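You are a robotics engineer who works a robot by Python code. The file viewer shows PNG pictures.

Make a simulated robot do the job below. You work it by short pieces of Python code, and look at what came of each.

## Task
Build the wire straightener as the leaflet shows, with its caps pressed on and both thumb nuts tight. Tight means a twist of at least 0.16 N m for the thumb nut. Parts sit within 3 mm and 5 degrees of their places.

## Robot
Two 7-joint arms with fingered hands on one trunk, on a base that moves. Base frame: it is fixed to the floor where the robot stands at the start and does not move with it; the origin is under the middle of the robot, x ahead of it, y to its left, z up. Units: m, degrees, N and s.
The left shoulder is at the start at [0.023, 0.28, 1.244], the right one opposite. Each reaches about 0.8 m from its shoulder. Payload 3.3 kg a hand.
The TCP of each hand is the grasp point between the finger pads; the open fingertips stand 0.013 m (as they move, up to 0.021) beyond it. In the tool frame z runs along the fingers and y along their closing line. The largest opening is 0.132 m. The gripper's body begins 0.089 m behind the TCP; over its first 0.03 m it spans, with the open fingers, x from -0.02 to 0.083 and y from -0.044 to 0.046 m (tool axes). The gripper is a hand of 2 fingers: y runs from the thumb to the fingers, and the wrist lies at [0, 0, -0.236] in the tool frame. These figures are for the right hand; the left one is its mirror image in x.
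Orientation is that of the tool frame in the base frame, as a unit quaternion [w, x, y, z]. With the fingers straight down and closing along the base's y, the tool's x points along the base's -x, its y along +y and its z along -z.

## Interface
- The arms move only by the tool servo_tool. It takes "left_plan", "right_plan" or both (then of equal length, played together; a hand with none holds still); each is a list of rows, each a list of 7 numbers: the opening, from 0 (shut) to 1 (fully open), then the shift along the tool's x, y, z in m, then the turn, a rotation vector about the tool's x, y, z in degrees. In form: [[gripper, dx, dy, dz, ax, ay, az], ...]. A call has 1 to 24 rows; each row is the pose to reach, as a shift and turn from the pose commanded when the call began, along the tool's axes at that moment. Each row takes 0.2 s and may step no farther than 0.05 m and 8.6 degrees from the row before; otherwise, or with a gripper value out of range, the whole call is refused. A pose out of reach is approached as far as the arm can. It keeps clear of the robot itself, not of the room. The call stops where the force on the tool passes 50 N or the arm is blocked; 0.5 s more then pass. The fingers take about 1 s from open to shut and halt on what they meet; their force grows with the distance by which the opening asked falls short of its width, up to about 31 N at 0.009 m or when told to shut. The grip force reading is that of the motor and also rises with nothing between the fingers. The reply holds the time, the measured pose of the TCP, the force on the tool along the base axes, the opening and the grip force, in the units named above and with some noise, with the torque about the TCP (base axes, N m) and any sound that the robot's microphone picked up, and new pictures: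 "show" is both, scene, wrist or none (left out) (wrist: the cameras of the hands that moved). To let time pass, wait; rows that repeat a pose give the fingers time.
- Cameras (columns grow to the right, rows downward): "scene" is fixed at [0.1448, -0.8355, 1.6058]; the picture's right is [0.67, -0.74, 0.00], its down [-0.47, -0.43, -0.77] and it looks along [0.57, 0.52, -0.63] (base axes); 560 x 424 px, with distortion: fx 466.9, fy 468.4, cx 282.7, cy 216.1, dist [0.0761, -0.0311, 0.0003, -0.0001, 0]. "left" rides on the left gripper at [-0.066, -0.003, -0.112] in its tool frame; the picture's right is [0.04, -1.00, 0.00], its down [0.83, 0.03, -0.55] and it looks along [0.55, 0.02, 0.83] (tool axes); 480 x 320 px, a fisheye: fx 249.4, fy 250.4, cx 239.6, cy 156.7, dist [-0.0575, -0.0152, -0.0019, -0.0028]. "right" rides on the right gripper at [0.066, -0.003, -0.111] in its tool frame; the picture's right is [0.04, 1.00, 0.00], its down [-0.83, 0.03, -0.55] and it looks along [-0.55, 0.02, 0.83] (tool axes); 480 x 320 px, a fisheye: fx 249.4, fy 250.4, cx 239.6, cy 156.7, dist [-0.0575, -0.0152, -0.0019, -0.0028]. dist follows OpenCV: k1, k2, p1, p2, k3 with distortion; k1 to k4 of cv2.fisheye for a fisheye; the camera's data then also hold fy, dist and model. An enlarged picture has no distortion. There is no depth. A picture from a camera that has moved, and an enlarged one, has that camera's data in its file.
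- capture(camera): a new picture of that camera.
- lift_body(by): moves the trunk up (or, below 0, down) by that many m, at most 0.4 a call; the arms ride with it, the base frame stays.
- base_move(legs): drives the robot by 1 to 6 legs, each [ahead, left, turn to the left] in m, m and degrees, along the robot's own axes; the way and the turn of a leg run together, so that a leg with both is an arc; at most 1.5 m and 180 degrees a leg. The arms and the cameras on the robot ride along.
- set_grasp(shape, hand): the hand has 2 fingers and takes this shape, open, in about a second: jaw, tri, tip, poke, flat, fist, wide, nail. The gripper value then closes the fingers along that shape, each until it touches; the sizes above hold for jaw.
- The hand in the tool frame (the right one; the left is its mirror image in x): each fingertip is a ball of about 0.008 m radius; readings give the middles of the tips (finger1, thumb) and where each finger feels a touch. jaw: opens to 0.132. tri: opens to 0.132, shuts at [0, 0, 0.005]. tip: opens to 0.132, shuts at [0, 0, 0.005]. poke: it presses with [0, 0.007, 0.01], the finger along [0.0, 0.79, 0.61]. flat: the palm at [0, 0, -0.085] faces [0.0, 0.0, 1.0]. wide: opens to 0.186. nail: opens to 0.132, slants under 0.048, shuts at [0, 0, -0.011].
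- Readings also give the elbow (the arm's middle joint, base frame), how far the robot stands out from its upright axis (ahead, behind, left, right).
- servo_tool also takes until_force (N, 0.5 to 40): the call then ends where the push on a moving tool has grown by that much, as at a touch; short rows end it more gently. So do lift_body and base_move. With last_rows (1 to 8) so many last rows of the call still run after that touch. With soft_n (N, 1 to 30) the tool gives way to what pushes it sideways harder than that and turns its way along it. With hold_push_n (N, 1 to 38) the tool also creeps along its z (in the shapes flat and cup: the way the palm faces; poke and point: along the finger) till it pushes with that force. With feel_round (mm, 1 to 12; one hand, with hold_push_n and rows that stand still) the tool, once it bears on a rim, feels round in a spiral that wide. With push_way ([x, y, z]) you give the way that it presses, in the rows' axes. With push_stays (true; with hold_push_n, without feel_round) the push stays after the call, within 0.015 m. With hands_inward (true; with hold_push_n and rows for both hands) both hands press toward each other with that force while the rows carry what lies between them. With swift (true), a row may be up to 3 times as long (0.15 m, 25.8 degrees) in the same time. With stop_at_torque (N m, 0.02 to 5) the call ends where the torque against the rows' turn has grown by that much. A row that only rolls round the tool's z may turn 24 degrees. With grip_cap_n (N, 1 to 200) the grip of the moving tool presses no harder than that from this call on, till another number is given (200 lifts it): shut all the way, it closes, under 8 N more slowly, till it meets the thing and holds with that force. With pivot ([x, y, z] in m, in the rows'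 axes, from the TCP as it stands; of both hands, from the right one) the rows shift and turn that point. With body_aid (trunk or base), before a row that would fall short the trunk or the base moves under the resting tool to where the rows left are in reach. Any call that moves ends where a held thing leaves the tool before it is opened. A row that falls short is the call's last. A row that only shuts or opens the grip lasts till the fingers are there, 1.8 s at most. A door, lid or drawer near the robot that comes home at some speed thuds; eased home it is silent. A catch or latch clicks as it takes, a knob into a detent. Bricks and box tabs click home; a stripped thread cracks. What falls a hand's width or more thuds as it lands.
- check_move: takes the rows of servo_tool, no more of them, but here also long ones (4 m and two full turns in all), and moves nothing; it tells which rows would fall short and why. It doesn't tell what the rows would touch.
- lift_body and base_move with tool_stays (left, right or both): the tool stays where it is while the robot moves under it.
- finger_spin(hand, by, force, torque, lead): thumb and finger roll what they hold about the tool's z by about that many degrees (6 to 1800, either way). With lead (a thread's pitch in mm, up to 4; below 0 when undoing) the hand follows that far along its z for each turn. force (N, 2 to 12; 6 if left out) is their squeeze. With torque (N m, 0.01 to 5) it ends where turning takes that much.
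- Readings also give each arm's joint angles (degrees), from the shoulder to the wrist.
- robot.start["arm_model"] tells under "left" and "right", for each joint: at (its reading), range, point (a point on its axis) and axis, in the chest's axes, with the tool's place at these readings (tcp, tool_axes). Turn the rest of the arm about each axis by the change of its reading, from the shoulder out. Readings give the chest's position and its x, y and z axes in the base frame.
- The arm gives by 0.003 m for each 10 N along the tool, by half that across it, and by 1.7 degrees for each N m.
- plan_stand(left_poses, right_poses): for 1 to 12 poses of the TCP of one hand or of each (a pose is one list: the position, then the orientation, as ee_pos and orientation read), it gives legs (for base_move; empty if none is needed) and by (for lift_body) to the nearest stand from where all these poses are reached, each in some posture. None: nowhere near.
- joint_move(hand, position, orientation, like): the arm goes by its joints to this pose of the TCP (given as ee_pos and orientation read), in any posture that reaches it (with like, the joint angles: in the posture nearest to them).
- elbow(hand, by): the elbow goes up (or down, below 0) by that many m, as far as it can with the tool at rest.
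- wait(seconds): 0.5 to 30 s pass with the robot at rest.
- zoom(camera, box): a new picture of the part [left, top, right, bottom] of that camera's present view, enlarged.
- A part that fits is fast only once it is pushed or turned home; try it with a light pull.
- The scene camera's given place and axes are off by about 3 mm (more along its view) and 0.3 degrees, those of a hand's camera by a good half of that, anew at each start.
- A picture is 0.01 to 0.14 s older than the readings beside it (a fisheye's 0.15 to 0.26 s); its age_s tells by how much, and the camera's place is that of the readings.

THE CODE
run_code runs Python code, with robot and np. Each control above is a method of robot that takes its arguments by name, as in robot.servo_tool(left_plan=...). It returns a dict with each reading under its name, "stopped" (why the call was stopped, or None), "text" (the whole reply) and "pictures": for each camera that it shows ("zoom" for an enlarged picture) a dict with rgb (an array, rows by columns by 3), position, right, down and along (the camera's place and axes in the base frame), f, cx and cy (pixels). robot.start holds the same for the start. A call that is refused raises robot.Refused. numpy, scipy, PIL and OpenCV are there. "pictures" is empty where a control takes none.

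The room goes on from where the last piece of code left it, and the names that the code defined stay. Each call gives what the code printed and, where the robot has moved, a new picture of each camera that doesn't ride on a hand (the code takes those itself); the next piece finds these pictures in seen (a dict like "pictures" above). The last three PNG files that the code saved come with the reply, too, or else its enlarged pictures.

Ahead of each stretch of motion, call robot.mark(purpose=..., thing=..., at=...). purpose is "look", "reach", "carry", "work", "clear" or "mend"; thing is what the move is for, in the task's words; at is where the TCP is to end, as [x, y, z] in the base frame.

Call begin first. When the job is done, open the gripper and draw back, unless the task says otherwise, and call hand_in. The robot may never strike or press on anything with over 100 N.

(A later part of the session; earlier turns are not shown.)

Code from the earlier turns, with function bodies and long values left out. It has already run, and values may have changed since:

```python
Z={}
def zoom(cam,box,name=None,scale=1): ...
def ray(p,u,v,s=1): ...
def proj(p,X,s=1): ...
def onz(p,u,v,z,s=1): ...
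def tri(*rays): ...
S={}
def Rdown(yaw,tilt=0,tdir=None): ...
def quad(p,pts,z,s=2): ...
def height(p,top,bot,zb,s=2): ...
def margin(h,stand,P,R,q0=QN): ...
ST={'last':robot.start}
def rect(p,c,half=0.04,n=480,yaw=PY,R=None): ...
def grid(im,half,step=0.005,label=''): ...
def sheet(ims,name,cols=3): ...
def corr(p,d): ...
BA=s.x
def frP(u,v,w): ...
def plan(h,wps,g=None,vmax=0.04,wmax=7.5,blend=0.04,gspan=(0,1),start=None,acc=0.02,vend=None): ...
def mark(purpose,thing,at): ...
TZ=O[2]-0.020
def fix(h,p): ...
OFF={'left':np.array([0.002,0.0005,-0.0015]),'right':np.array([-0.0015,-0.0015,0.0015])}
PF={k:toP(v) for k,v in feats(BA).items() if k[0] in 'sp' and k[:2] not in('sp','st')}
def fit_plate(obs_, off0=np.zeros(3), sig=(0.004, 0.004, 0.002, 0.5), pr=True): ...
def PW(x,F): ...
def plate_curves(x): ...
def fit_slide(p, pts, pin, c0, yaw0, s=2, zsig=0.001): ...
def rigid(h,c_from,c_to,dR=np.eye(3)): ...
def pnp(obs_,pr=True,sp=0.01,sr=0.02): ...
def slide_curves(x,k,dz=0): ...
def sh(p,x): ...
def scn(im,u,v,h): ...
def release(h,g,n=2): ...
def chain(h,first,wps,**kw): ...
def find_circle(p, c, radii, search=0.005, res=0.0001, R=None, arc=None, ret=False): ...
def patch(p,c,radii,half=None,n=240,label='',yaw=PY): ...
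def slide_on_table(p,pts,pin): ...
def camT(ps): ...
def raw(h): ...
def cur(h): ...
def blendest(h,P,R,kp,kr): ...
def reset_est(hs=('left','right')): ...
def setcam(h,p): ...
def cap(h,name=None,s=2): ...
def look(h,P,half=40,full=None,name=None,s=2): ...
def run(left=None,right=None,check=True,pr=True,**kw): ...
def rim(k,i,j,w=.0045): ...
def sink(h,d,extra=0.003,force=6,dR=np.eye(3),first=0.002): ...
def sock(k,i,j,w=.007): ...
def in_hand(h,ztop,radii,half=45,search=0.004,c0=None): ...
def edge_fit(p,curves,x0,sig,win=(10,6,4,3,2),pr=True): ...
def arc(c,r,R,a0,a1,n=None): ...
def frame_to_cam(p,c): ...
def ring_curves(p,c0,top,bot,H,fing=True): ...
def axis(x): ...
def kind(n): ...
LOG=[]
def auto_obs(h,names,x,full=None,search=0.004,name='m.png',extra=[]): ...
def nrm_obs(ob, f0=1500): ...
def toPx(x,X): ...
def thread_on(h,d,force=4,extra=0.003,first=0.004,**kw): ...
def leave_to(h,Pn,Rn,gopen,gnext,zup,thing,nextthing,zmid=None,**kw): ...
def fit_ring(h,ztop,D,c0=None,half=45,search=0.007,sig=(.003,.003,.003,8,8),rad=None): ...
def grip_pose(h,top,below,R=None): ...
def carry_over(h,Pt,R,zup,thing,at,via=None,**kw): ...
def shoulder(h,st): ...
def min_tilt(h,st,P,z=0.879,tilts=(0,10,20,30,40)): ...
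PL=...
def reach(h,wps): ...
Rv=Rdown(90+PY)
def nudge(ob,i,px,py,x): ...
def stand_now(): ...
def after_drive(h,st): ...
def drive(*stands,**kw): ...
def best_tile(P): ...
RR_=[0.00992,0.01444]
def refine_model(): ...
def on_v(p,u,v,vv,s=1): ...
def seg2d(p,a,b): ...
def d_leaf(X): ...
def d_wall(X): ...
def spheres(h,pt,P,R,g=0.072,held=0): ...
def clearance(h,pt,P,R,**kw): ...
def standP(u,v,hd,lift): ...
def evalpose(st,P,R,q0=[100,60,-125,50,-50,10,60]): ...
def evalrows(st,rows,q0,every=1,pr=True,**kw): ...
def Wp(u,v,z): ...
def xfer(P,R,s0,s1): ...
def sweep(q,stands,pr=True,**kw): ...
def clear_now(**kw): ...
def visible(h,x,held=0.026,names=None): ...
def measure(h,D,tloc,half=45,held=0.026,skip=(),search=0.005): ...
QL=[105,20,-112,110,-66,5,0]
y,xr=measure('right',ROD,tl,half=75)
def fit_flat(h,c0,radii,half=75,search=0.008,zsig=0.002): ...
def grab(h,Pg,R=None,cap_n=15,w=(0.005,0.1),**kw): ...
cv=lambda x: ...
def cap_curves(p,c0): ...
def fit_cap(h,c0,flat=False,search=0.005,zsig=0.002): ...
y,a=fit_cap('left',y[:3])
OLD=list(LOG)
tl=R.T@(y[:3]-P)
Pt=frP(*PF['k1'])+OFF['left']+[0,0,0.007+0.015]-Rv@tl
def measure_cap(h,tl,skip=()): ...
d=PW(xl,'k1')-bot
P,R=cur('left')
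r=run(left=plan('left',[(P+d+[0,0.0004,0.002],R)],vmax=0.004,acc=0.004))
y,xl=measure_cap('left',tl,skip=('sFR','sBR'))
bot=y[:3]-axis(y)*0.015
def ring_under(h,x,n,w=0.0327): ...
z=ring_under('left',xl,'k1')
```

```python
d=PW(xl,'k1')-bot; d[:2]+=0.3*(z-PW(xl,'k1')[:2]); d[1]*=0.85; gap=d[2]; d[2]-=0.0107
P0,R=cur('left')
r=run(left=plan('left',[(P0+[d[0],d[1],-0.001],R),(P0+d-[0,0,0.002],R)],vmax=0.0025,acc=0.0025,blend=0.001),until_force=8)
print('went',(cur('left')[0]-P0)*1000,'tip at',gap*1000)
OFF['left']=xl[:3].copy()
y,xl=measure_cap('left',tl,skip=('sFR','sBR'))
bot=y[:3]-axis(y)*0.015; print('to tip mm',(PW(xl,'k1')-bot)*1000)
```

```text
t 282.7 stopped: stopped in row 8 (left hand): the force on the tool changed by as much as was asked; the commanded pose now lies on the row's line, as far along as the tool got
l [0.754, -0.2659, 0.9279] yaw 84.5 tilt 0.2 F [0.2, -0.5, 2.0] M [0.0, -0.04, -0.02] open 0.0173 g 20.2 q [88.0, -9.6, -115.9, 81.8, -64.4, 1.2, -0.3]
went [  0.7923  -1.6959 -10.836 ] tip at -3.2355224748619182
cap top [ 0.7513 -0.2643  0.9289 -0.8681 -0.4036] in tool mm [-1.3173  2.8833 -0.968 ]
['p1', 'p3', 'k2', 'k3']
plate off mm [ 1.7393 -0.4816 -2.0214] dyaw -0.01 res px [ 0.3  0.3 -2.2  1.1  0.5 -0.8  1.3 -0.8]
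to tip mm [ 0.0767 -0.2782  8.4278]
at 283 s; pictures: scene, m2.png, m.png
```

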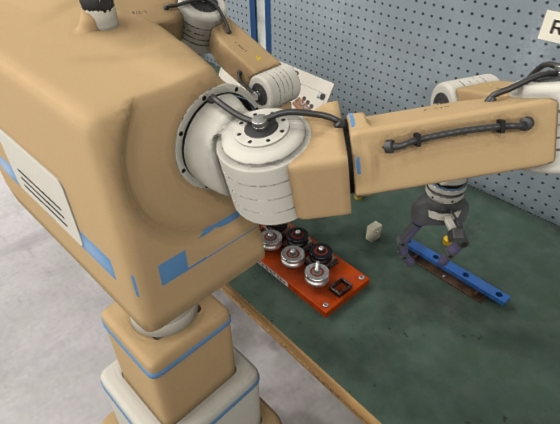

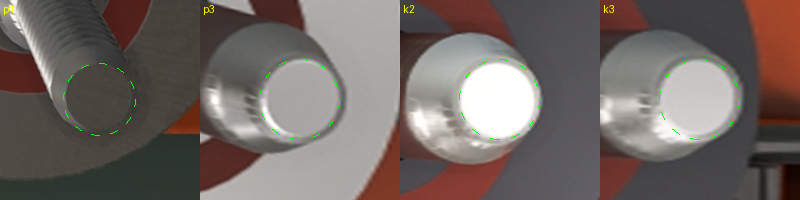

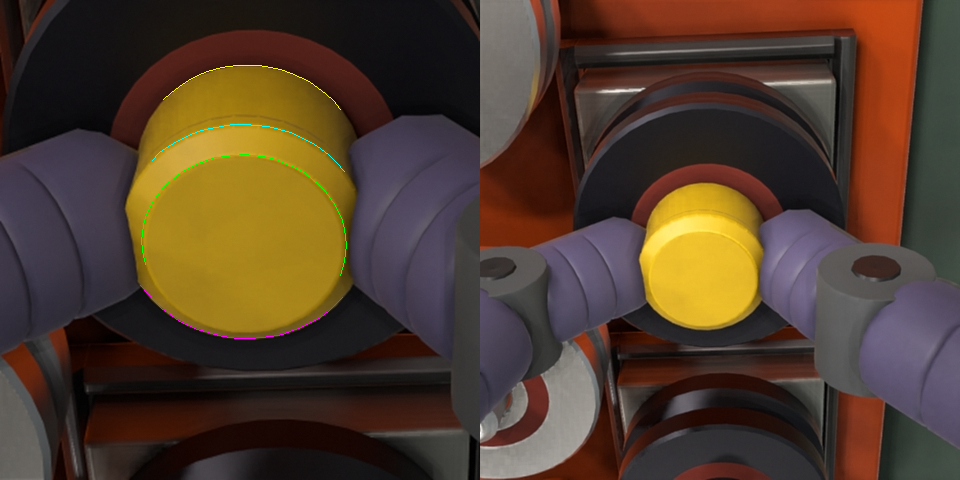

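```python
P0,R=cur('left'); mark('work','cap',P0-[0,0,0.0025])
r=run(left=[(0.0,P0,R)]*6,hold_push_n=22,grip_cap_n=30); print(r['text'].split('chest axes')[1][60:], r['left_fingertips'],r.get('left_touch'))
print('went',(cur('left')[0]-P0)*1000)
y,xl=measure_cap('left',tl,skip=('sFR','sBR'))
bot=y[:3]-axis(y)*0.015; print('to tip mm',(PW(xl,'k1')-bot)*1000)
```

```text
t 284.1 stopped: None
l [0.7535, -0.2678, 0.9257] yaw 84.7 tilt 0.2 F [-0.7, 3.3, 25.1] M [0.05, 0.05, 0.04] open 0.0198 g 29.7 q [87.7, -9.9, -116.1, 80.8, -64.4, 1.4, -0.8]
057, -0.0016, 1.0]] [[-0.0008, 0.0164, 0.0048], [-0.0002, -0.0115, 0.003]] [[-0.0005, 0.0146, 0.0063], [0.0002, -0.0084, 0.0048]]
went [-0.5 -1.9 -2.2]
cap top [ 0.7504 -0.2662  0.9277 -0.4838 -0.867 ] in tool mm [-1.3214  3.2577 -2.0055]
['p1', 'p3', 'k1', 'k2', 'k3']
plate off mm [-0.5129 -2.6271 -4.6518] dyaw 0.50 res px [-14.3   6.7  -3.3  -6.   27.7   8.4  -8.2  -8.9  -0.3  -9.9]
to tip mm [-2.0319 -0.3919  6.9594]
at 284 s; pictures: scene, m2.png, m.png
```

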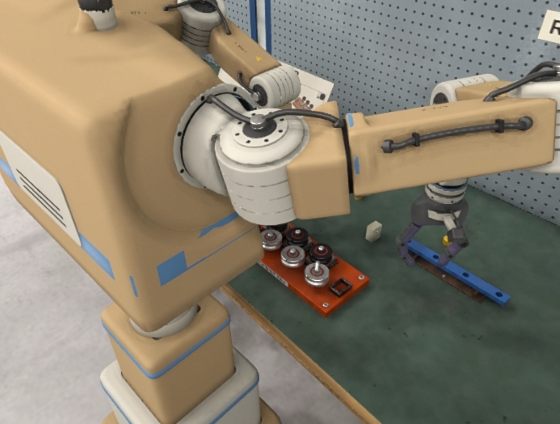

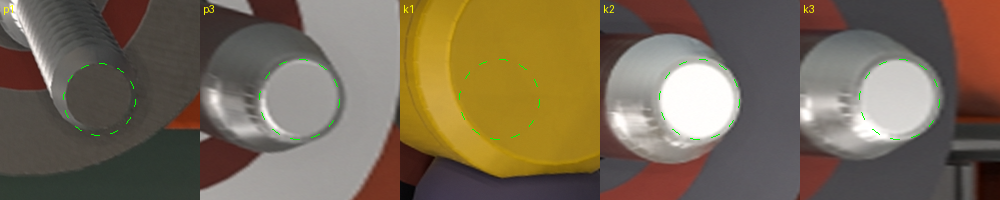

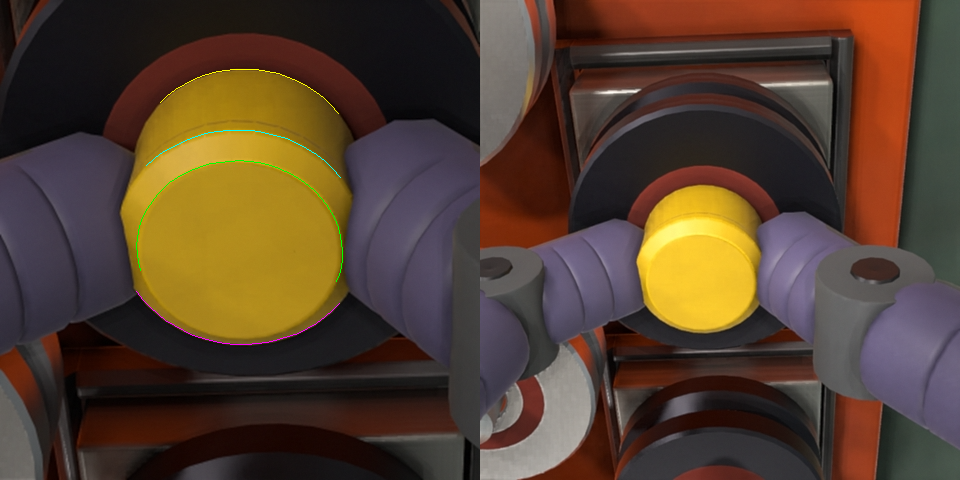

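```python
ob=LOG[-1][1]; del ob[2]; xl=fit_plate(nrm_obs(ob),OFF['left']); print('to tip mm',(PW(xl,'k1')-bot)*1000)
f=cap('right'); print(proj(f,PW(xl,'k1')))
z=zoom('scene',[250,195,320,250])
sheet([look('right',PW(xl,'k1'),20,f)['rgb'],z['rgb']],'m.png')
```

```text
plate off mm [ 0.5206 -2.1389 -3.0967] dyaw -0.06 res px [ 0.3  0.2 -2.3  0.7  0.1 -0.6  1.7 -0.5]
to tip mm [-0.3287 -0.1964  8.5145]
[[400.68   240.8972]]
at 284 s; pictures: m.png
```

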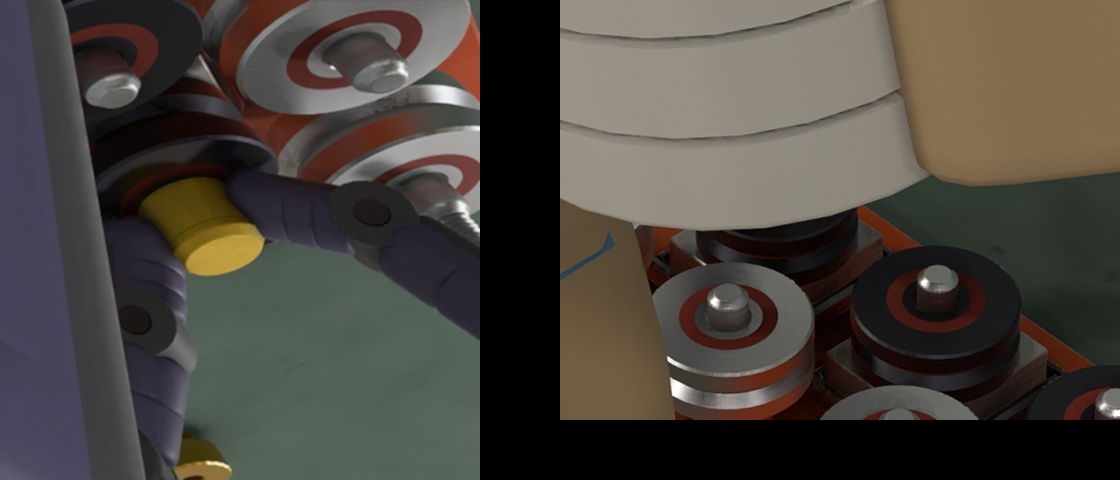

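```python
zc=corr(z,BA[22:28]); 
for n in ('k3','p3'):
    X=frP(*PF[n]); tip=find_circle(zc,X,[0.0036],0.003,res=0.0001)
    u=find_circle(zc,np.r_[tip[:2],X[2]-0.0107],RR_,0.004,res=0.0001)
    R3,e=tri(ray(zc,*proj(zc,u)[0]),(tip,np.array([0,0,1.]))); print(n,'pin above roller mm',(tip[2]-R3[2])*1000,e)
p=look('right',PW(xl,'k1'),12,f,'o.png',1.5)
```

```text
k3 pin above roller mm 8.06499349174672 [1.21, 1.21]
p3 pin above roller mm 10.114778078745168 [0.01, 0.01]
at 284 s; pictures: o.png
```

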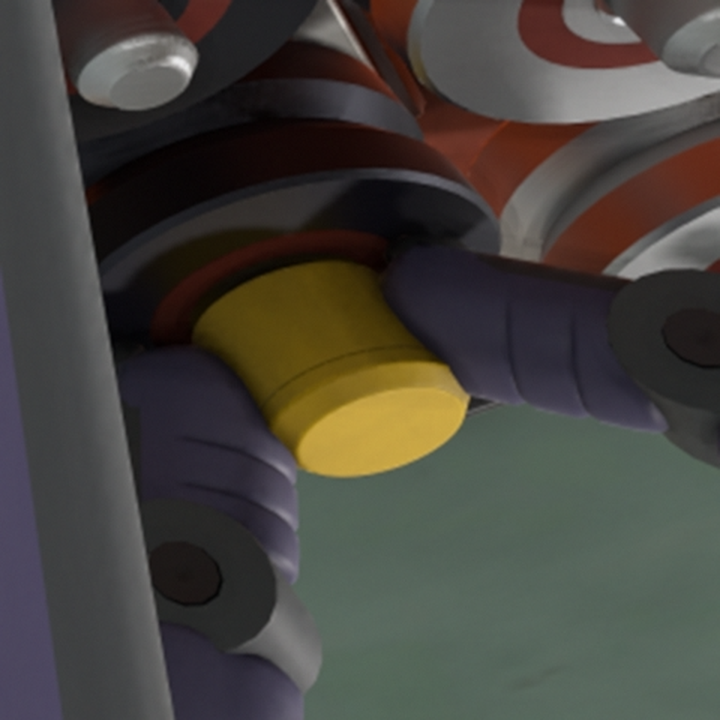

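```python
def press_cap(h,top,force=25):
    P,R=cur(h); Pc=np.array(top)+[0,0,0.004]-R@np.array([0,0,0.005])+[0,0,0.0088]
    mark('work','cap',Pc-[0,0,0.005])
    up=np.r_[P[:2],Pc[2]+0.001]
    rows=[(0.23,P+[0,0,0.001],R),(0.23,P+[0,0,0.003],R),(0.23,(P+up)/2+[0,0,0.003],R),(0.2,up,R),(0.1,Pc+[0,0,0.001],R),(0.0,Pc,R),(0.0,Pc,R)]
    r=run(**{h:rows},grip_cap_n=200)
    return r
r=press_cap('left',y[:3]); print(r['left_fingertips'])
y1,a=None,None
sheet([look('right',PW(xl,'k1')+[0,0,0.005],14,None)['rgb'],look('left',cur('left')[0]-[0,0,0.015],45)['rgb']],'m.png')
```

```text
t 286.0 stopped: None
l [0.7508, -0.2652, 0.9383] yaw 84.6 tilt 0.1 F [0.9, 0.0, -0.1] M [-0.01, -0.01, 0.0] open 0.0176 g 30.7 q [89.3, -8.7, -114.4, 84.4, -65.8, 1.2, 1.1]
[[-0.0004, 0.0176, 0.0043], [-0.0002, -0.0132, 0.0036]]
at 286 s; pictures: scene, m.png
```

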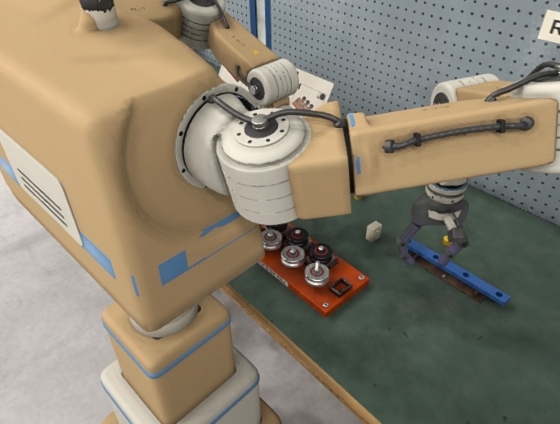

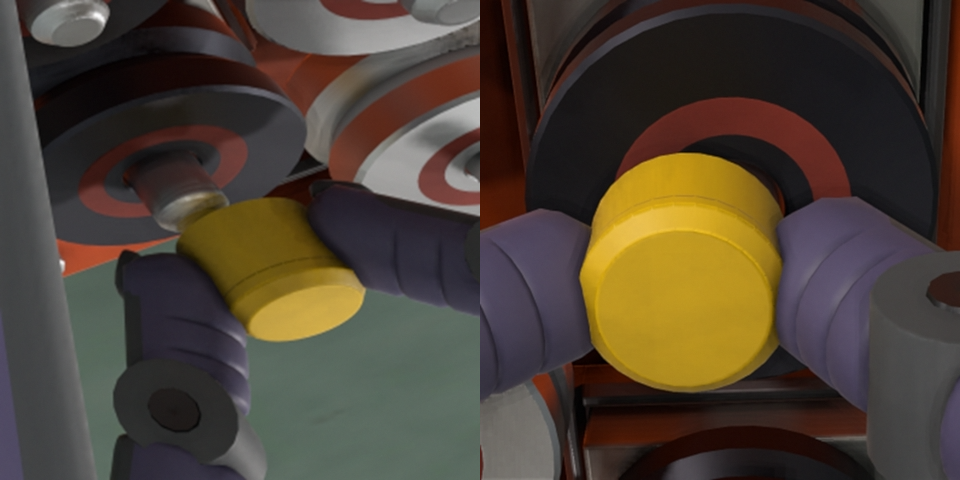

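```python
OFF['left']=np.array([0.001,-0.001,-0.0025])
y,xl=measure_cap('left',tl,skip=('sFR','sBR','k1'))
bot=y[:3]-axis(y)*0.015; d=PW(xl,'k1')-bot; print('to tip mm',d*1000)
def set_cap(h,d,depth=0.008):
    P0,R=cur(h)
    r=run(**{h:plan(h,[(P0+[d[0],d[1],min(0,d[2]+0.0025)],R),(P0+d-[0,0,depth],R)],vmax=0.0025,acc=0.0025,blend=0.001)},until_force=5)
    print('went',(cur(h)[0]-P0)*1000,'tip at',d[2]*1000); return r
if np.linalg.norm(d[:2])<0.005 and d[2]<-0.001:
    mark('mend','cap',cur('left')[0]+d-[0,0,0.008]); r=set_cap('left',d)
    y,xl=measure_cap('left',tl,skip=('sFR','sBR','k1'))
    bot=y[:3]-axis(y)*0.015; print('to tip mm',(PW(xl,'k1')-bot)*1000)
```

```text
cap top [ 0.747  -0.2641  0.9445 -1.0967 -0.144 ] in tool mm [-1.4503  3.6824 -1.1862]
['p1', 'p3', 'k2', 'k3']
plate off mm [-0.0996 -3.334  -4.2348] dyaw 0.62 res px [  3.2  -4.2   8.5  25.2  -8.9  -6.   -4.6 -11.9]
to tip mm [ 1.8257 -2.9503 -9.4528]
t 287.4 stopped: stopped in row 5 (left hand): the force on the tool changed by as much as was asked; the commanded pose now lies on the row's line, as far along as the tool got
l [0.7528, -0.2676, 0.9359] yaw 84.5 tilt 0.1 F [1.6, 1.0, -1.2] M [-0.01, 0.01, 0.0] open 0.0184 g 31.0 q [88.7, -9.5, -114.8, 82.8, -65.5, 1.4, 0.3]
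went [ 2.293  -1.7044 -7.4465] tip at -9.452773404978853
cap top [ 0.7486 -0.2658  0.9376 -0.7398 -1.6764] in tool mm [-1.409   4.3795 -1.6858]
['p1', 'p3', 'k2', 'k3']
plate off mm [ 1.7057 -1.0229 -1.399 ] dyaw -0.04 res px [ 0.2  0.5 -2.9  1.   1.  -1.2  1.4 -0.7]
to tip mm [2.428  0.5984 0.3236]
at 287 s; pictures: scene, m2.png, m.png
```

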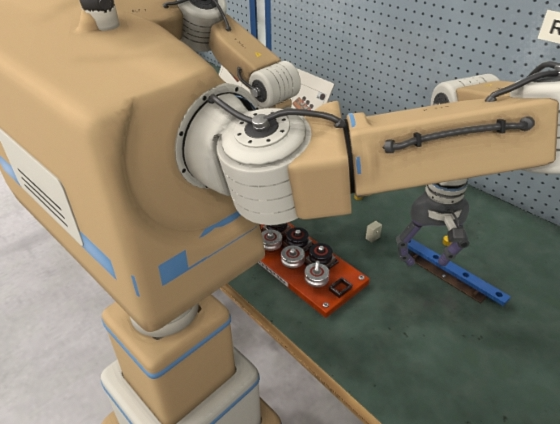

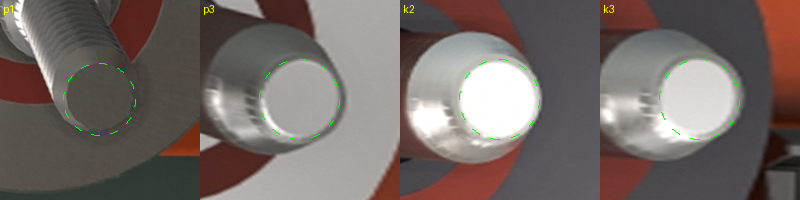

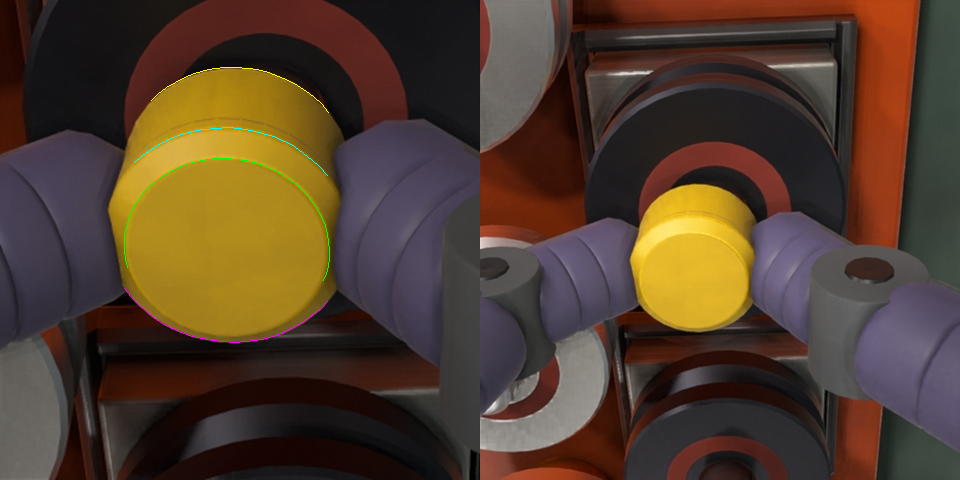

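```python
del LOG[-2]
def robust_plate(ob,off):
    ob=list(ob)
    while True:
        x=fit_plate(nrm_obs(ob),off,pr=False)
        res=[np.linalg.norm(proj(p,PW(x,n),s)[0]-[u,v]) for p,n,u,v,s in nrm_obs(ob)]
        if max(res)<6 or len(ob)<=3: break
        # drop the point whose removal helps most
        def worst(o):
            x_=fit_plate(nrm_obs(o),off,pr=False); return max(np.linalg.norm(proj(p,PW(x_,n),s)[0]-[u,v]) for p,n,u,v,s in nrm_obs(o))
        i=int(np.argmin([worst(ob[:i]+ob[i+1:]) for i in range(len(ob))])); print('dropped',ob[i][1]); del ob[i]
    print('plate off',x[:3]*1000,'dyaw %.2f'%x[3],[o[1] for o in ob],np.round(res,1)); ST['fit_ok']=max(res)<6
    return x,ob
def measure_cap(h,tl,skip=()):
    P,R=cur(h); y,a=fit_cap(h,P+R@tl)
    x0=np.r_[OFF[h],0]; names=[n for n in visible(h,x0,0.014) if n not in skip]
    x,ob=robust_plate(auto_obs(h,names,x0,name='m2.png',search=0.005),OFF[h]); LOG.append((h,ob))
    sheet([a,look(h,P-[0,0,0.012],70)['rgb']],'m.png'); return y,x
d=PW(xl,'k1')-bot; d[2]=0
mark('mend','cap',cur('left')[0]+d-[0,0,0.008]); r=set_cap('left',d,0.009)
OFF['left']=xl[:3].copy()
y,xl=measure_cap('left',tl,skip=('sFR','sBR','k1'))
bot=y[:3]-axis(y)*0.015; print('to tip mm',(PW(xl,'k1')-bot)*1000)
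```

```text
t 288.9 stopped: None
l [0.7544, -0.2674, 0.9273] yaw 84.5 tilt 0.1 F [1.9, 0.1, 5.0] M [-0.01, 0.0, -0.02] open 0.0181 g 30.9 q [87.7, -9.8, -115.6, 81.2, -64.7, 1.1, -0.7]
went [ 2.1796  0.4788 -8.88  ] tip at 0.0
cap top [ 0.7513 -0.2654  0.9285 -0.0764 -0.8402] in tool mm [-1.3308  3.8478 -1.4807]
plate off [ 2.3627 -0.8131 -2.482 ] dyaw -0.12 ['p1', 'p3', 'k2', 'k3'] [0.4 2.4 0.7 1.8]
to tip mm [0.6889 0.2429 8.3319]
at 289 s; pictures: scene, m2.png, m.png
```

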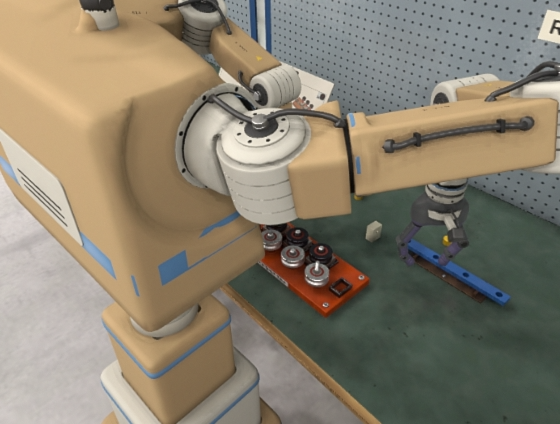

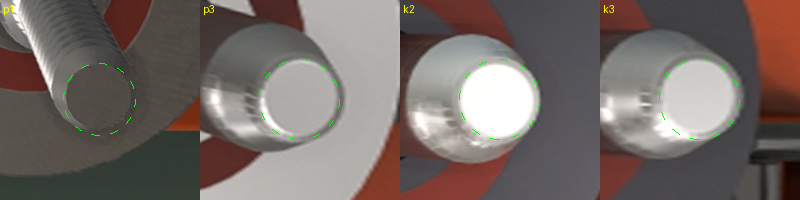

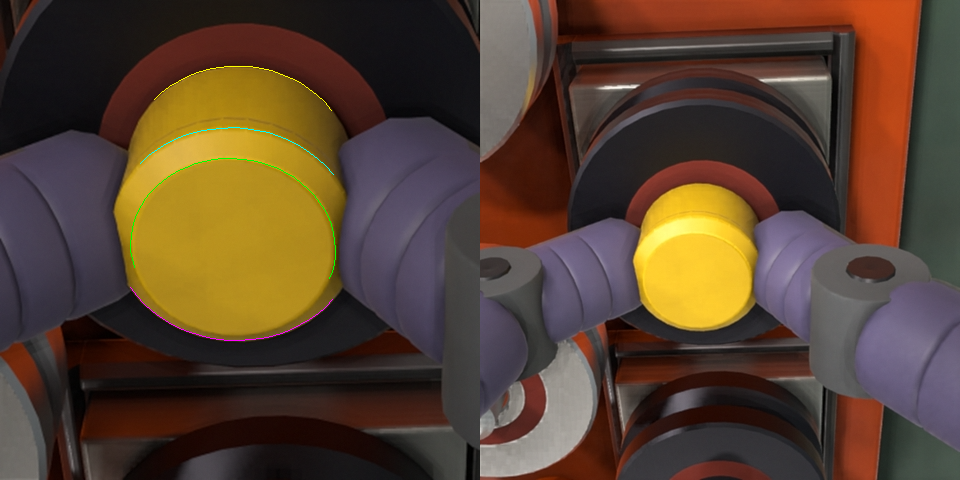

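```python
def over_cap(h,top):
    P,R=cur(h); Pc=np.array(top)+[0,0,0.005+0.0088]-R@np.array([0,0,0.005])
    mark('work','cap',Pc-[0,0,0.006])
    up=np.r_[P[:2],Pc[2]]
    rows=release(h,0.24)+[(0.24,(P+up)/2,R),(0.24,up,R),(0.24,Pc,R),(0.0,Pc,R),(0.0,Pc,R)]
    r=run(**{h:rows},grip_cap_n=200); print(r[h+'_fingertips']); return r
r=over_cap('left',y[:3])
sheet([look('right',PW(xl,'k1')+[0,0,0.005],14,None)['rgb'],look('left',cur('left')[0]-[0,0,0.015],45)['rgb']],'m.png')
```

```text
t 293.8 stopped: None
l [0.7506, -0.2651, 0.9457] yaw 84.6 tilt 0.1 F [0.1, -0.4, 0.2] M [-0.02, -0.04, 0.0] open 0.0001 g 31.1 q [90.0, -8.7, -113.4, 84.8, -66.8, 1.7, 1.4]
[[0.0004, 0.0034, 0.0041], [0.0005, -0.0045, 0.0033]]
at 294 s; pictures: scene, m.png
```

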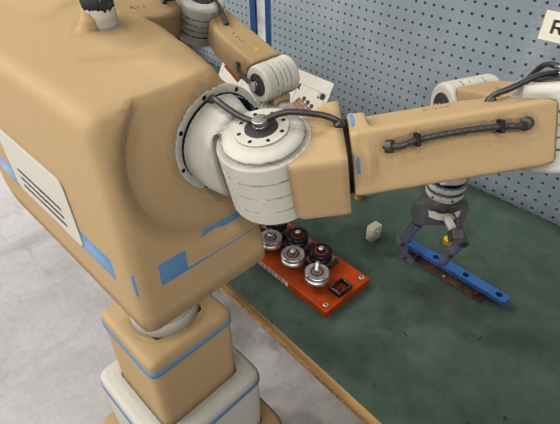

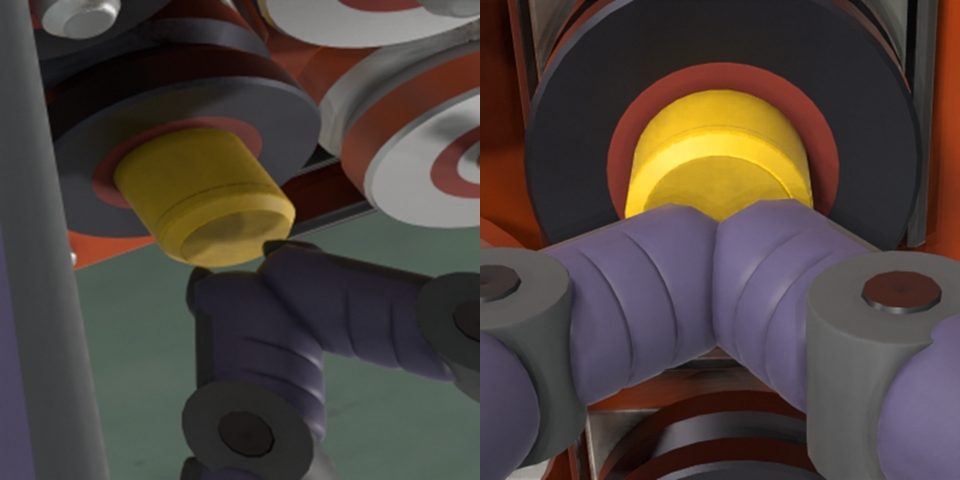

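```python
pb=look('right',PW(xl,'k1')+[0,0,0.005],14,None)
P0,R=cur('left')
r=run(left=plan('left',[(P0-[0,0,0.012],R)],vmax=0.004,acc=0.004),until_force=5); P1=cur('left')[0]
pm=look('right',PW(xl,'k1')+[0,0,0.005],14,None)
r=run(left=[(0.0,P1,R)]*6,hold_push_n=25); print((P1-P0)*1000,(cur('left')[0]-P1)*1000); print([l for l in r['text'].split('\n') if not l.startswith(('left_','right_'))])
pa=look('right',PW(xl,'k1')+[0,0,0.005],14,None)
sheet([pb['rgb'],pm['rgb'],pa['rgb']],'m.png')
```

```text
t 295.1 stopped: stopped in row 4 (left hand): the force on the tool changed by as much as was asked; the commanded pose now lies on the row's line, as far along as the tool got
l [0.7518, -0.266, 0.9434] yaw 84.6 tilt 0.2 F [-0.3, 1.1, 2.9] M [-0.01, 0.04, -0.01] open 0.0001 g 31.1 q [89.6, -8.9, -113.7, 84.1, -66.5, 1.7, 0.9]
  >> heard: snap
t 296.4 stopped: None
l [0.7508, -0.2661, 0.9427] yaw 84.6 tilt 0.2 F [-4.3, 3.8, 28.3] M [0.07, 0.08, 0.02] open 0.0001 g 31.3 q [89.3, -9.1, -113.9, 83.1, -66.4, 1.9, 0.3]
[ 0.7222 -0.6615 -3.425 ] [-1.  -0.1 -0.7]
['clock: 296.4', "left joints allow a turn about the tool's z of: [110.0, -180.0]", 'trunk travel left (down, up): [-0.626, 0.135]', 'robot x, y, heading: [0.4185, -0.2756, -2.8]', 'stands out: [0.425, 0.301, 0.338, 0.541]', 'chest position: [0.4237, -0.2776, 1.3444]', 'chest axes: [[0.9987, -0.0509, -0.0049], [0.051, 0.9987, 0.0011], [0.0048, -0.0014, 1.0]]']
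at 296 s; pictures: scene, m.png
```

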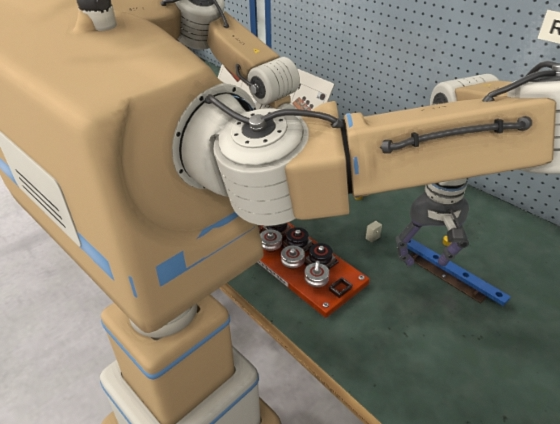

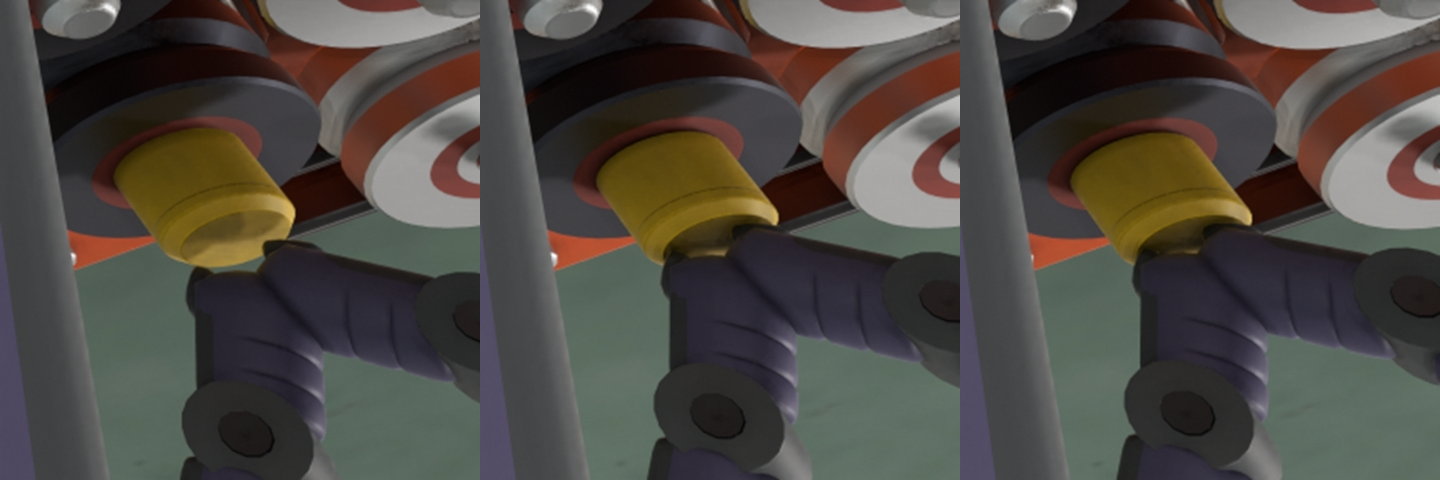

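```python
P,R=cur('left'); Pw=np.array([0.775,0.02,1.06]); mark('clear','cap',Pw)
r=run(left=plan('left',[(P+[0,0,0.05],None),(Pw,Rv)],g=0.36,gspan=(0.3,0.9),blend=0.035,vmax=0.035))
cC=corr(Z['c'],BA[22:28])
print('h',height(cC,(426,371),(420,442),TZ),height(cC,(526,721),(513,794),TZ))
quad(cC,[(392,340),(426,371),(465,362),(430,329)],TZ+0.044); quad(cC,[(487,697),(526,721),(577,686),(538,663)],TZ+0.044)
ims=[]
for k in('g1','g2'):
    q=best_tile(S[k]); ims.append(grid(rect(q,np.r_[S[k][:2],TZ+0.044],0.03,480,0),0.03,label=k))
sheet(ims,'m.png')
```

```text
t 299.8 stopped: None
l [0.7743, 0.0213, 1.0521] yaw 84.6 tilt 0.1 F [-0.2, -0.2, -0.4] M [-0.04, 0.0, -0.02] open 0.047 g 0.0 q [113.2, 46.4, -119.2, 119.4, -71.9, 7.6, -22.3]
h 0.03865197892990291 0.037836056492175474
c [ 1.061  -0.2744  0.9049] len [np.float64(27.8), np.float64(19.5), np.float64(29.5), np.float64(20.3)] ang [np.float64(-111.9), np.float64(-26.8), np.float64(66.6), np.float64(158.2)]
c [ 0.8931 -0.4402  0.9049] len [np.float64(19.0), np.float64(30.5), np.float64(18.9), np.float64(30.3)] ang [np.float64(-95.6), np.float64(-5.9), np.float64(84.9), np.float64(173.9)]
at 300 s; pictures: scene, m.png
```

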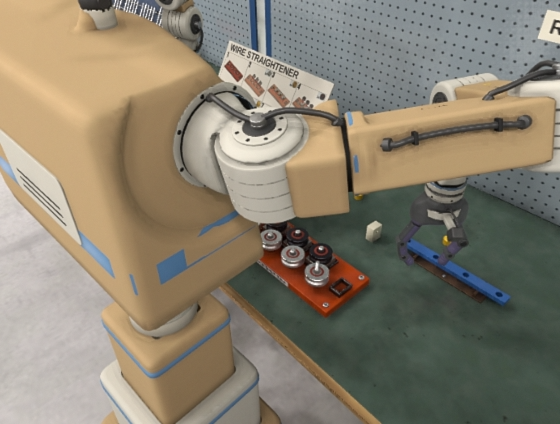

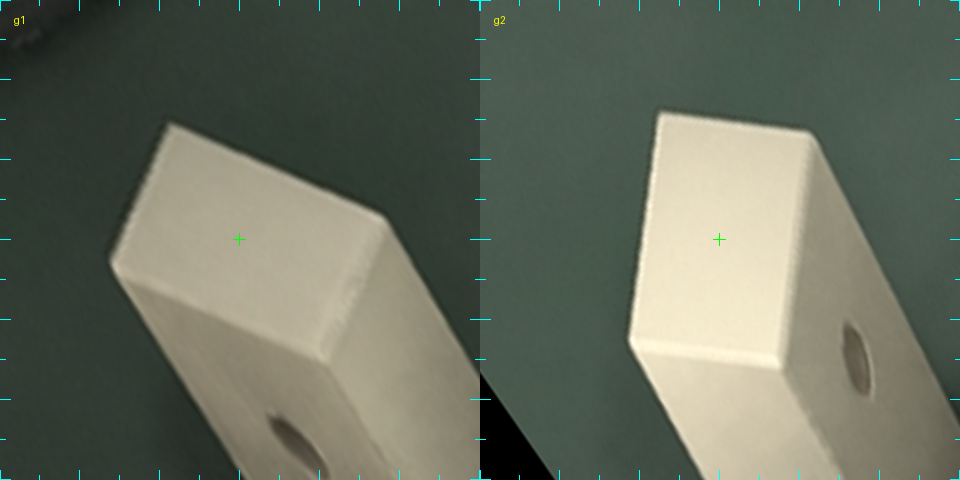

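```python
S['g1']=quad(cC,[(392,340),(426,371),(465,362),(430,329)],TZ+0.0383); S['g2']=quad(cC,[(487,697),(526,721),(577,686),(538,663)],TZ+0.0383)
dC=corr(Z['d'],BA[22:28]); hs=[onz(dC,u,v,TZ+0.0245,2) for u,v in((432,97),(601,198),(786,308),(987,427))]; S['bar']=np.mean(hs,0); dd=hs[0]-hs[3]; print('bar',S['bar'],np.linalg.norm(dd),np.degrees(np.arctan2(dd[1],dd[0])))
SR=frP(-0.0013,-0.1523,0); SL=frP(-0.0013,0.1523,0); BM=frP(-0.0264,0,0)
def m(st,P,zs,R,h='right'): return int(min(margin(h,st,np.r_[P[:2],z],R,QL) for z in zs))
print('G')
for v,hd,lift in ((-0.07,15,0.04),(-0.07,20,0.04),(-0.07,20,0.1),(-0.1,22,0.04),(-0.1,28,0.04),(-0.1,28,0.1),(-0.13,30,0.04)):
    st=standP(-0.297,v,hd,lift); s_=shoulder('right',st); a=np.degrees(np.arctan2(*(S['cap2']-s_)[1::-1]))
    print(v,hd,lift,'cap2',[m(st,S['cap2'],(.877,.95),Rdown(a,t)) for t in(8,14,20)],'k2',[m(st,PL['k2'],(.93,.975),Rdown(84.6,t)) for t in(8,14,20)],'cap3',m(st,S['cap3'],(.877,.96),Rdown(60)),'k3',m(st,PL['k3'],(.93,.975),Rv),'g2',m(st,S['g2'],(.9,.95),Rv),'SR',m(st,SR,(.915,.96),Rv),'bar',m(st,S['bar'],(.88,.97),Rv),'BM',m(st,BM,(.925,.975),Rv))
print('H')
for v,hd,lift in ((-0.135,55,0.0),(-0.135,55,0.04),(-0.11,55,0.04),(-0.09,55,0.04),(-0.06,60,0.04),(-0.06,60,0.1),(-0.09,50,0.04)):
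    st=standP(-0.297,v,hd,lift)
    print(v,hd,lift,'g1',m(st,S['g1'],(.9,.95),Rdown(-23)),evalpose(st,np.r_[S['g1'][:2],.9],Rdown(-23),QL)[2:],'SL',m(st,SL,(.915,.96),Rv),'bar',m(st,S['bar'],(.88,.97),Rv),'BM',m(st,BM,(.925,.975),Rv))
```

```text
c [ 1.0685 -0.2698  0.8992] len [np.float64(28.0), np.float64(19.7), np.float64(29.8), np.float64(20.4)] ang [np.float64(-111.9), np.float64(-26.8), np.float64(66.6), np.float64(158.2)]
c [ 0.8992 -0.437   0.8992] len [np.float64(19.1), np.float64(30.7), np.float64(19.0), np.float64(30.6)] ang [np.float64(-95.6), np.float64(-5.9), np.float64(84.9), np.float64(173.9)]
bar [ 0.9097 -0.6219  0.8854] 0.21546555772813308 84.6789351383958
G
-0.07 15 0.04 cap2 [-28, -13, 1] k2 [17, 21, 24] cap3 8 k3 17 g2 15 SR 7 bar 12 BM 5
-0.07 20 0.04 cap2 [-10, 0, 17] k2 [19, 21, 19] cap3 12 k3 17 g2 15 SR 2 bar 10 BM 9
-0.07 20 0.1 cap2 [-22, -7, -4] k2 [19, 22, 25] cap3 11 k3 17 g2 17 SR 8 bar 15 BM 9
-0.1 22 0.04 cap2 [-16, -1, 9] k2 [19, 21, 23] cap3 12 k3 17 g2 15 SR 4 bar 10 BM 6
-0.1 28 0.04 cap2 [0, 12, 22] k2 [19, 20, 16] cap3 11 k3 16 g2 15 SR -9 bar 7 BM 11
-0.1 28 0.1 cap2 [-12, -3, 16] k2 [19, 21, 22] cap3 16 k3 16 g2 17 SR 5 bar 13 BM 11
-0.13 30 0.04 cap2 [-7, 2, 22] k2 [18, 20, 20] cap3 11 k3 16 g2 15 SR 2 bar 7 BM 9
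H
-0.135 55 0.0 g1 0 (np.float64(0.026043551862302436), np.float64(0.15435608870644574), 'wrist') SL 14 bar -110 BM 5
-0.135 55 0.04 g1 -1 (np.float64(0.0290702740228147), np.float64(0.1562363399470677), 'wrist') SL 15 bar 10 BM 7
-0.11 55 0.04 g1 1 (np.float64(0.028391905336685966), np.float64(0.15429408133610784), 'wrist') SL 15 bar 11 BM 2
-0.09 55 0.04 g1 8 (np.float64(0.030531751660055798), np.float64(0.154291614895404), 'wrist') SL 15 bar 12 BM -12
-0.06 60 0.04 g1 8 (np.float64(0.030532206923587296), np.float64(0.15429172010651182), 'wrist') SL 15 bar 10 BM -45
-0.06 60 0.1 g1 14 (np.float64(0.030531182435977702), np.float64(0.15428980040726403), 'wrist') SL 16 bar 12 BM -26
-0.09 50 0.04 g1 0 (np.float64(0.026809700823850008), np.float64(0.15430207238999005), 'wrist') SL 15 bar 9 BM 2
at 300 s; pictures: none, as the robot has not moved
```

```python
Gs=standP(-0.297,-0.10,28,0.1)
mark('reach','cap',S['cap3'])
r=drive(Gs)
f=cap('right'); a=look('right',S['cap3'],20,f)['rgb']
Rk=Rdown(72); Pn=np.r_[S['cap3'][:2]+[0.001,-0.003],0.889]
r=run(right=plan('right',[(Pn+[-0.005,0,0.05],Rk),(Pn,Rk)],g=0.32,vmax=0.03,blend=0.04))
y,b=fit_cap('right',np.r_[Pn[:2],0.877],flat=True); sheet([a,b],'m.png')
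```

```text
t 301.9 stopped: None
l [0.5681, 0.031, 1.0516] yaw 115.5 tilt 0.3 F [0.4, 0.2, -0.1] M [0.01, -0.01, -0.02] open 0.0469 g 0.1 q [113.2, 46.4, -119.2, 119.5, -71.9, 7.6, -22.2]
r [0.8935, -0.5177, 1.0025] yaw 72.8 tilt 0.1 F [1.7, -1.0, 0.2] M [-0.01, -0.01, -0.02] open 0.0427 g 0.1 q [102.5, 44.7, -118.1, 106.5, -69.0, 2.6, 15.1]
base [0.4147, -0.4035, 27.9] [-0.626, 0.135]
t 304.0 stopped: None
r [1.0031, -0.5784, 0.8887] yaw 71.9 tilt 0.0 F [0.0, 0.3, 0.0] M [0.05, 0.01, -0.01] open 0.0427 g 0.0 q [84.4, 38.6, -124.6, 61.4, -53.3, 12.8, -15.5]
cap top [ 0.9996 -0.5784  0.8784] in tool mm [ 0.9631  2.3984 10.4456]
at 304 s; pictures: scene, m.png
```

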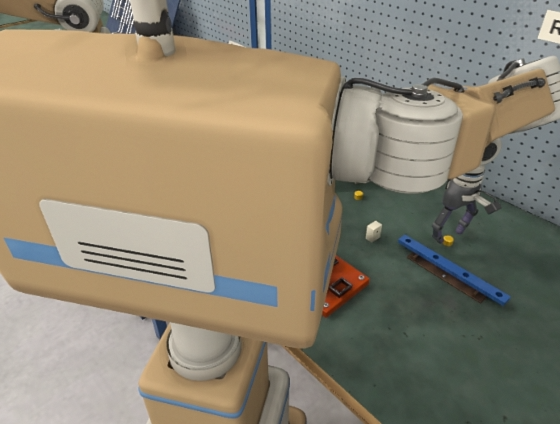

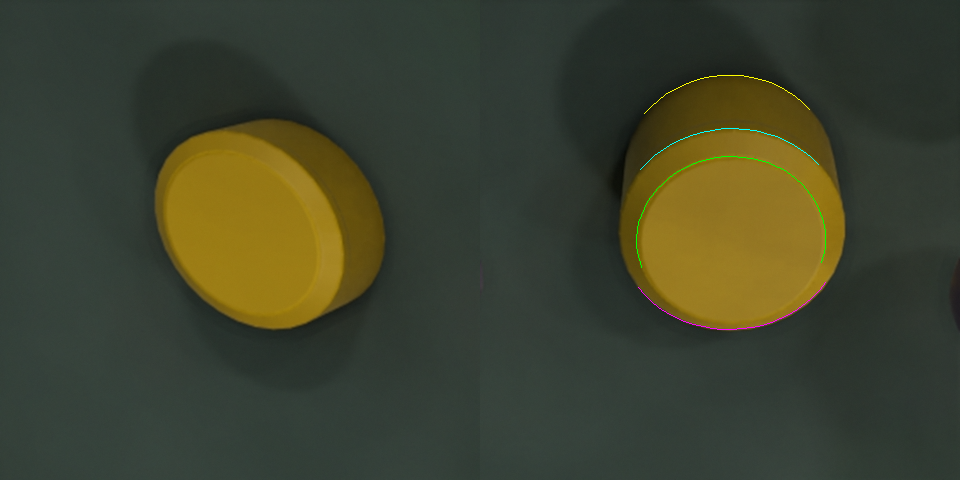

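```python
Pg=grip_pose('right',y[:3],0.0026); mark('reach','cap',Pg)
r=grab('right',Pg,cap_n=15,w=(0.013,0.024))
y,a=fit_cap('right',y[:3]); P,R=cur('right'); tl=R.T@(y[:3]-P); sheet([a],'m0.png')
assert abs(y[3])<6 and abs(y[4])<6
OFF['right']=np.array([0.001,-0.003,0.0015])
Pt=frP(*PF['k3'])+OFF['right']+[0,0,0.007+0.015]-Rv@tl
r=carry_over('right',Pt,Rv,0.97,'cap',Pt-[0,0,0.018])
y,xr=measure_cap('right',tl,skip=('k1','k3'))
bot=y[:3]-axis(y)*0.015; print('to tip mm',(PW(xr,'k3')-bot)*1000); z=ring_under('right',xr,'k3')
```

```text
t 306.6 stopped: None
r [1.0002, -0.5775, 0.8814] yaw 71.9 tilt 0.2 F [-1.3, 0.4, 5.4] M [-0.01, 0.03, 0.01] open 0.0167 g 5.1 q [83.3, 38.3, -124.4, 60.9, -52.5, 12.5, -15.4]
Traceback (most recent call last):
  File "code127", line 3, in <module>
    r=grab('right',Pg,cap_n=15,w=(0.013,0.024))
  File "code106", line 9, in grab
    assert w[0]<r[h+'_opening']<w[1] and r[h+'_grasp_force']>0.4*cap_n and r[h+'_wrist_force'][2]<4,'grip not as expected'
           ^^^^^^^^^^^^^^^^^^^^^^^^^^^^^^^^^^^^^^^^^^^^^^^^^^^^^^^^^^^^^^^^^^^^^^^^^^^^^^^^^^^^^^^^
AssertionError: grip not as expected
at 307 s; pictures: scene
```

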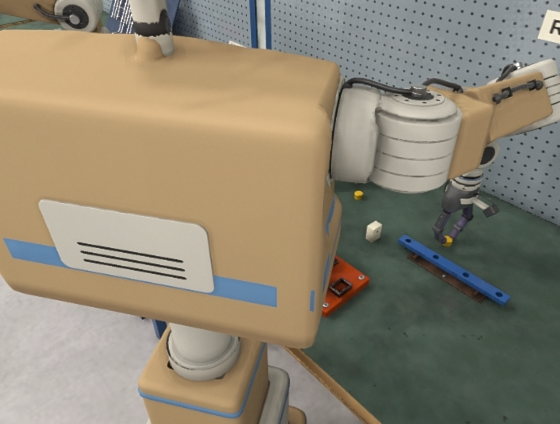

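```python
print(ST['last']['right_fingertips'],ST['last'].get('right_touch'))
y,a=fit_cap('right',y[:3]); z=zoom('scene',[425,215,475,255]); sheet([a,z['rgb']],'m.png')
```

```text
[[0.0, 0.0161, 0.0044], [0.0006, -0.0141, 0.0037]] [[-0.0002, 0.012, 0.009], [0.0004, -0.0087, 0.0084]]
cap top [ 0.997  -0.5778  0.8775 -0.2226 -0.4925] in tool mm [0.5831 2.7842 3.4343]
at 307 s; pictures: m.png
```

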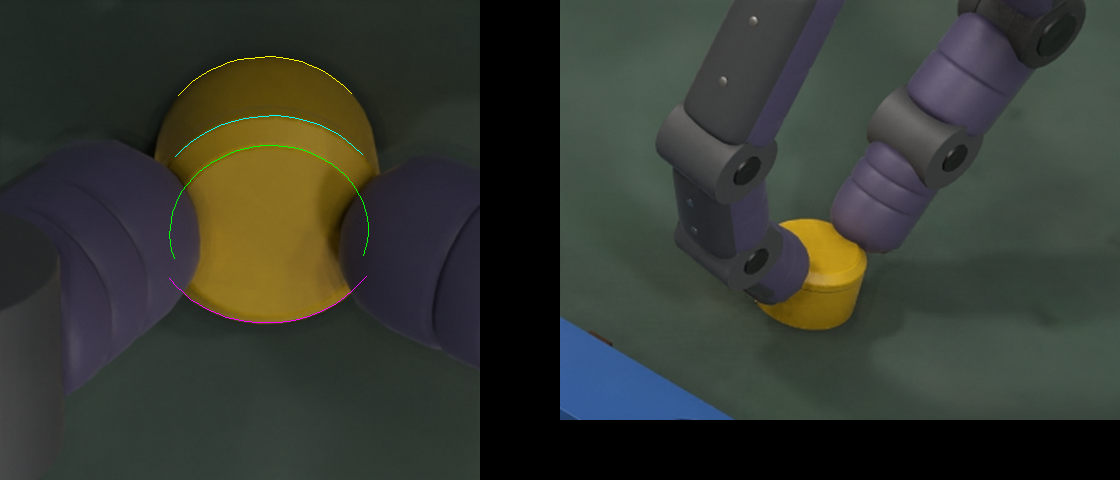

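```python
P,R=cur('right'); Pg=P+R@[0.0004,0.0015,0]+[0,0,-0.003]; mark('mend','cap',Pg)
r=run(right=release('right',0.22)+[(0.22,Pg,R),(0.22,Pg,R),(0.0,Pg,R),(0.0,Pg,R)],grip_cap_n=15); print(r['right_fingertips'],r.get('right_touch'))
y,a=fit_cap('right',y[:3]); P,R=cur('right'); tl=R.T@(y[:3]-P); sheet([a],'m0.png')
```

```text
t 310.7 stopped: None
r [0.9993, -0.5791, 0.8764] yaw 71.9 tilt 0.0 F [-0.8, -0.1, 0.2] M [-0.02, 0.0, -0.02] open 0.0177 g 14.9 q [82.7, 38.4, -124.2, 61.4, -52.1, 11.8, -15.1]
[[-0.0005, 0.0161, 0.0047], [-0.0005, -0.0163, 0.0041]] [[-0.0005, 0.0117, 0.0055], [0.0008, -0.0099, 0.0036]]
cap top [ 0.997  -0.5772  0.8785 -0.2758 -0.3332] in tool mm [-0.5908  1.8716 -1.0582]
at 311 s; pictures: scene, m0.png
```

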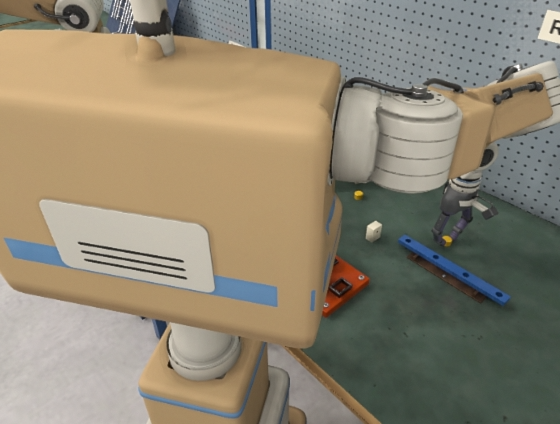

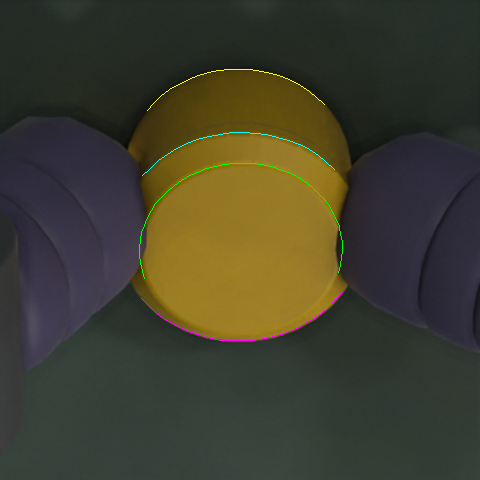

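```python
OFF['right']=np.array([0.001,-0.003,0.0015])
Pt=frP(*PF['k3'])+OFF['right']+[0,0,0.007+0.015]-Rv@tl
r=carry_over('right',Pt,Rv,0.97,'cap',Pt-[0,0,0.018])
y,xr=measure_cap('right',tl,skip=('k1','k3'))
bot=y[:3]-axis(y)*0.015; print('to tip mm',(PW(xr,'k3')-bot)*1000); z=ring_under('right',xr,'k3')
```

```text
t 313.9 stopped: None
r [0.7357, -0.4094, 0.9463] yaw 84.6 tilt 0.2 F [0.5, 0.1, 1.3] M [-0.01, 0.0, 0.01] open 0.0179 g 15.3 q [89.8, 17.0, -112.8, 118.8, -69.8, -11.5, 43.1]
cap top [ 0.735  -0.4084  0.9475 -1.5878 -1.177 ] in tool mm [-1.0193  2.0228 -1.0273]
plate off [ 1.3644 -3.7158  0.3389] dyaw -0.14 ['sFL', 'sBL', 'p2', 'p4', 'k2'] [5.  2.9 2.2 1.8 4. ]
to tip mm [ 1.8692 -1.057  -7.8637]
roller centre - pin model mm [0.7726 0.5234]
at 314 s; pictures: scene, m2.png, m.png
```

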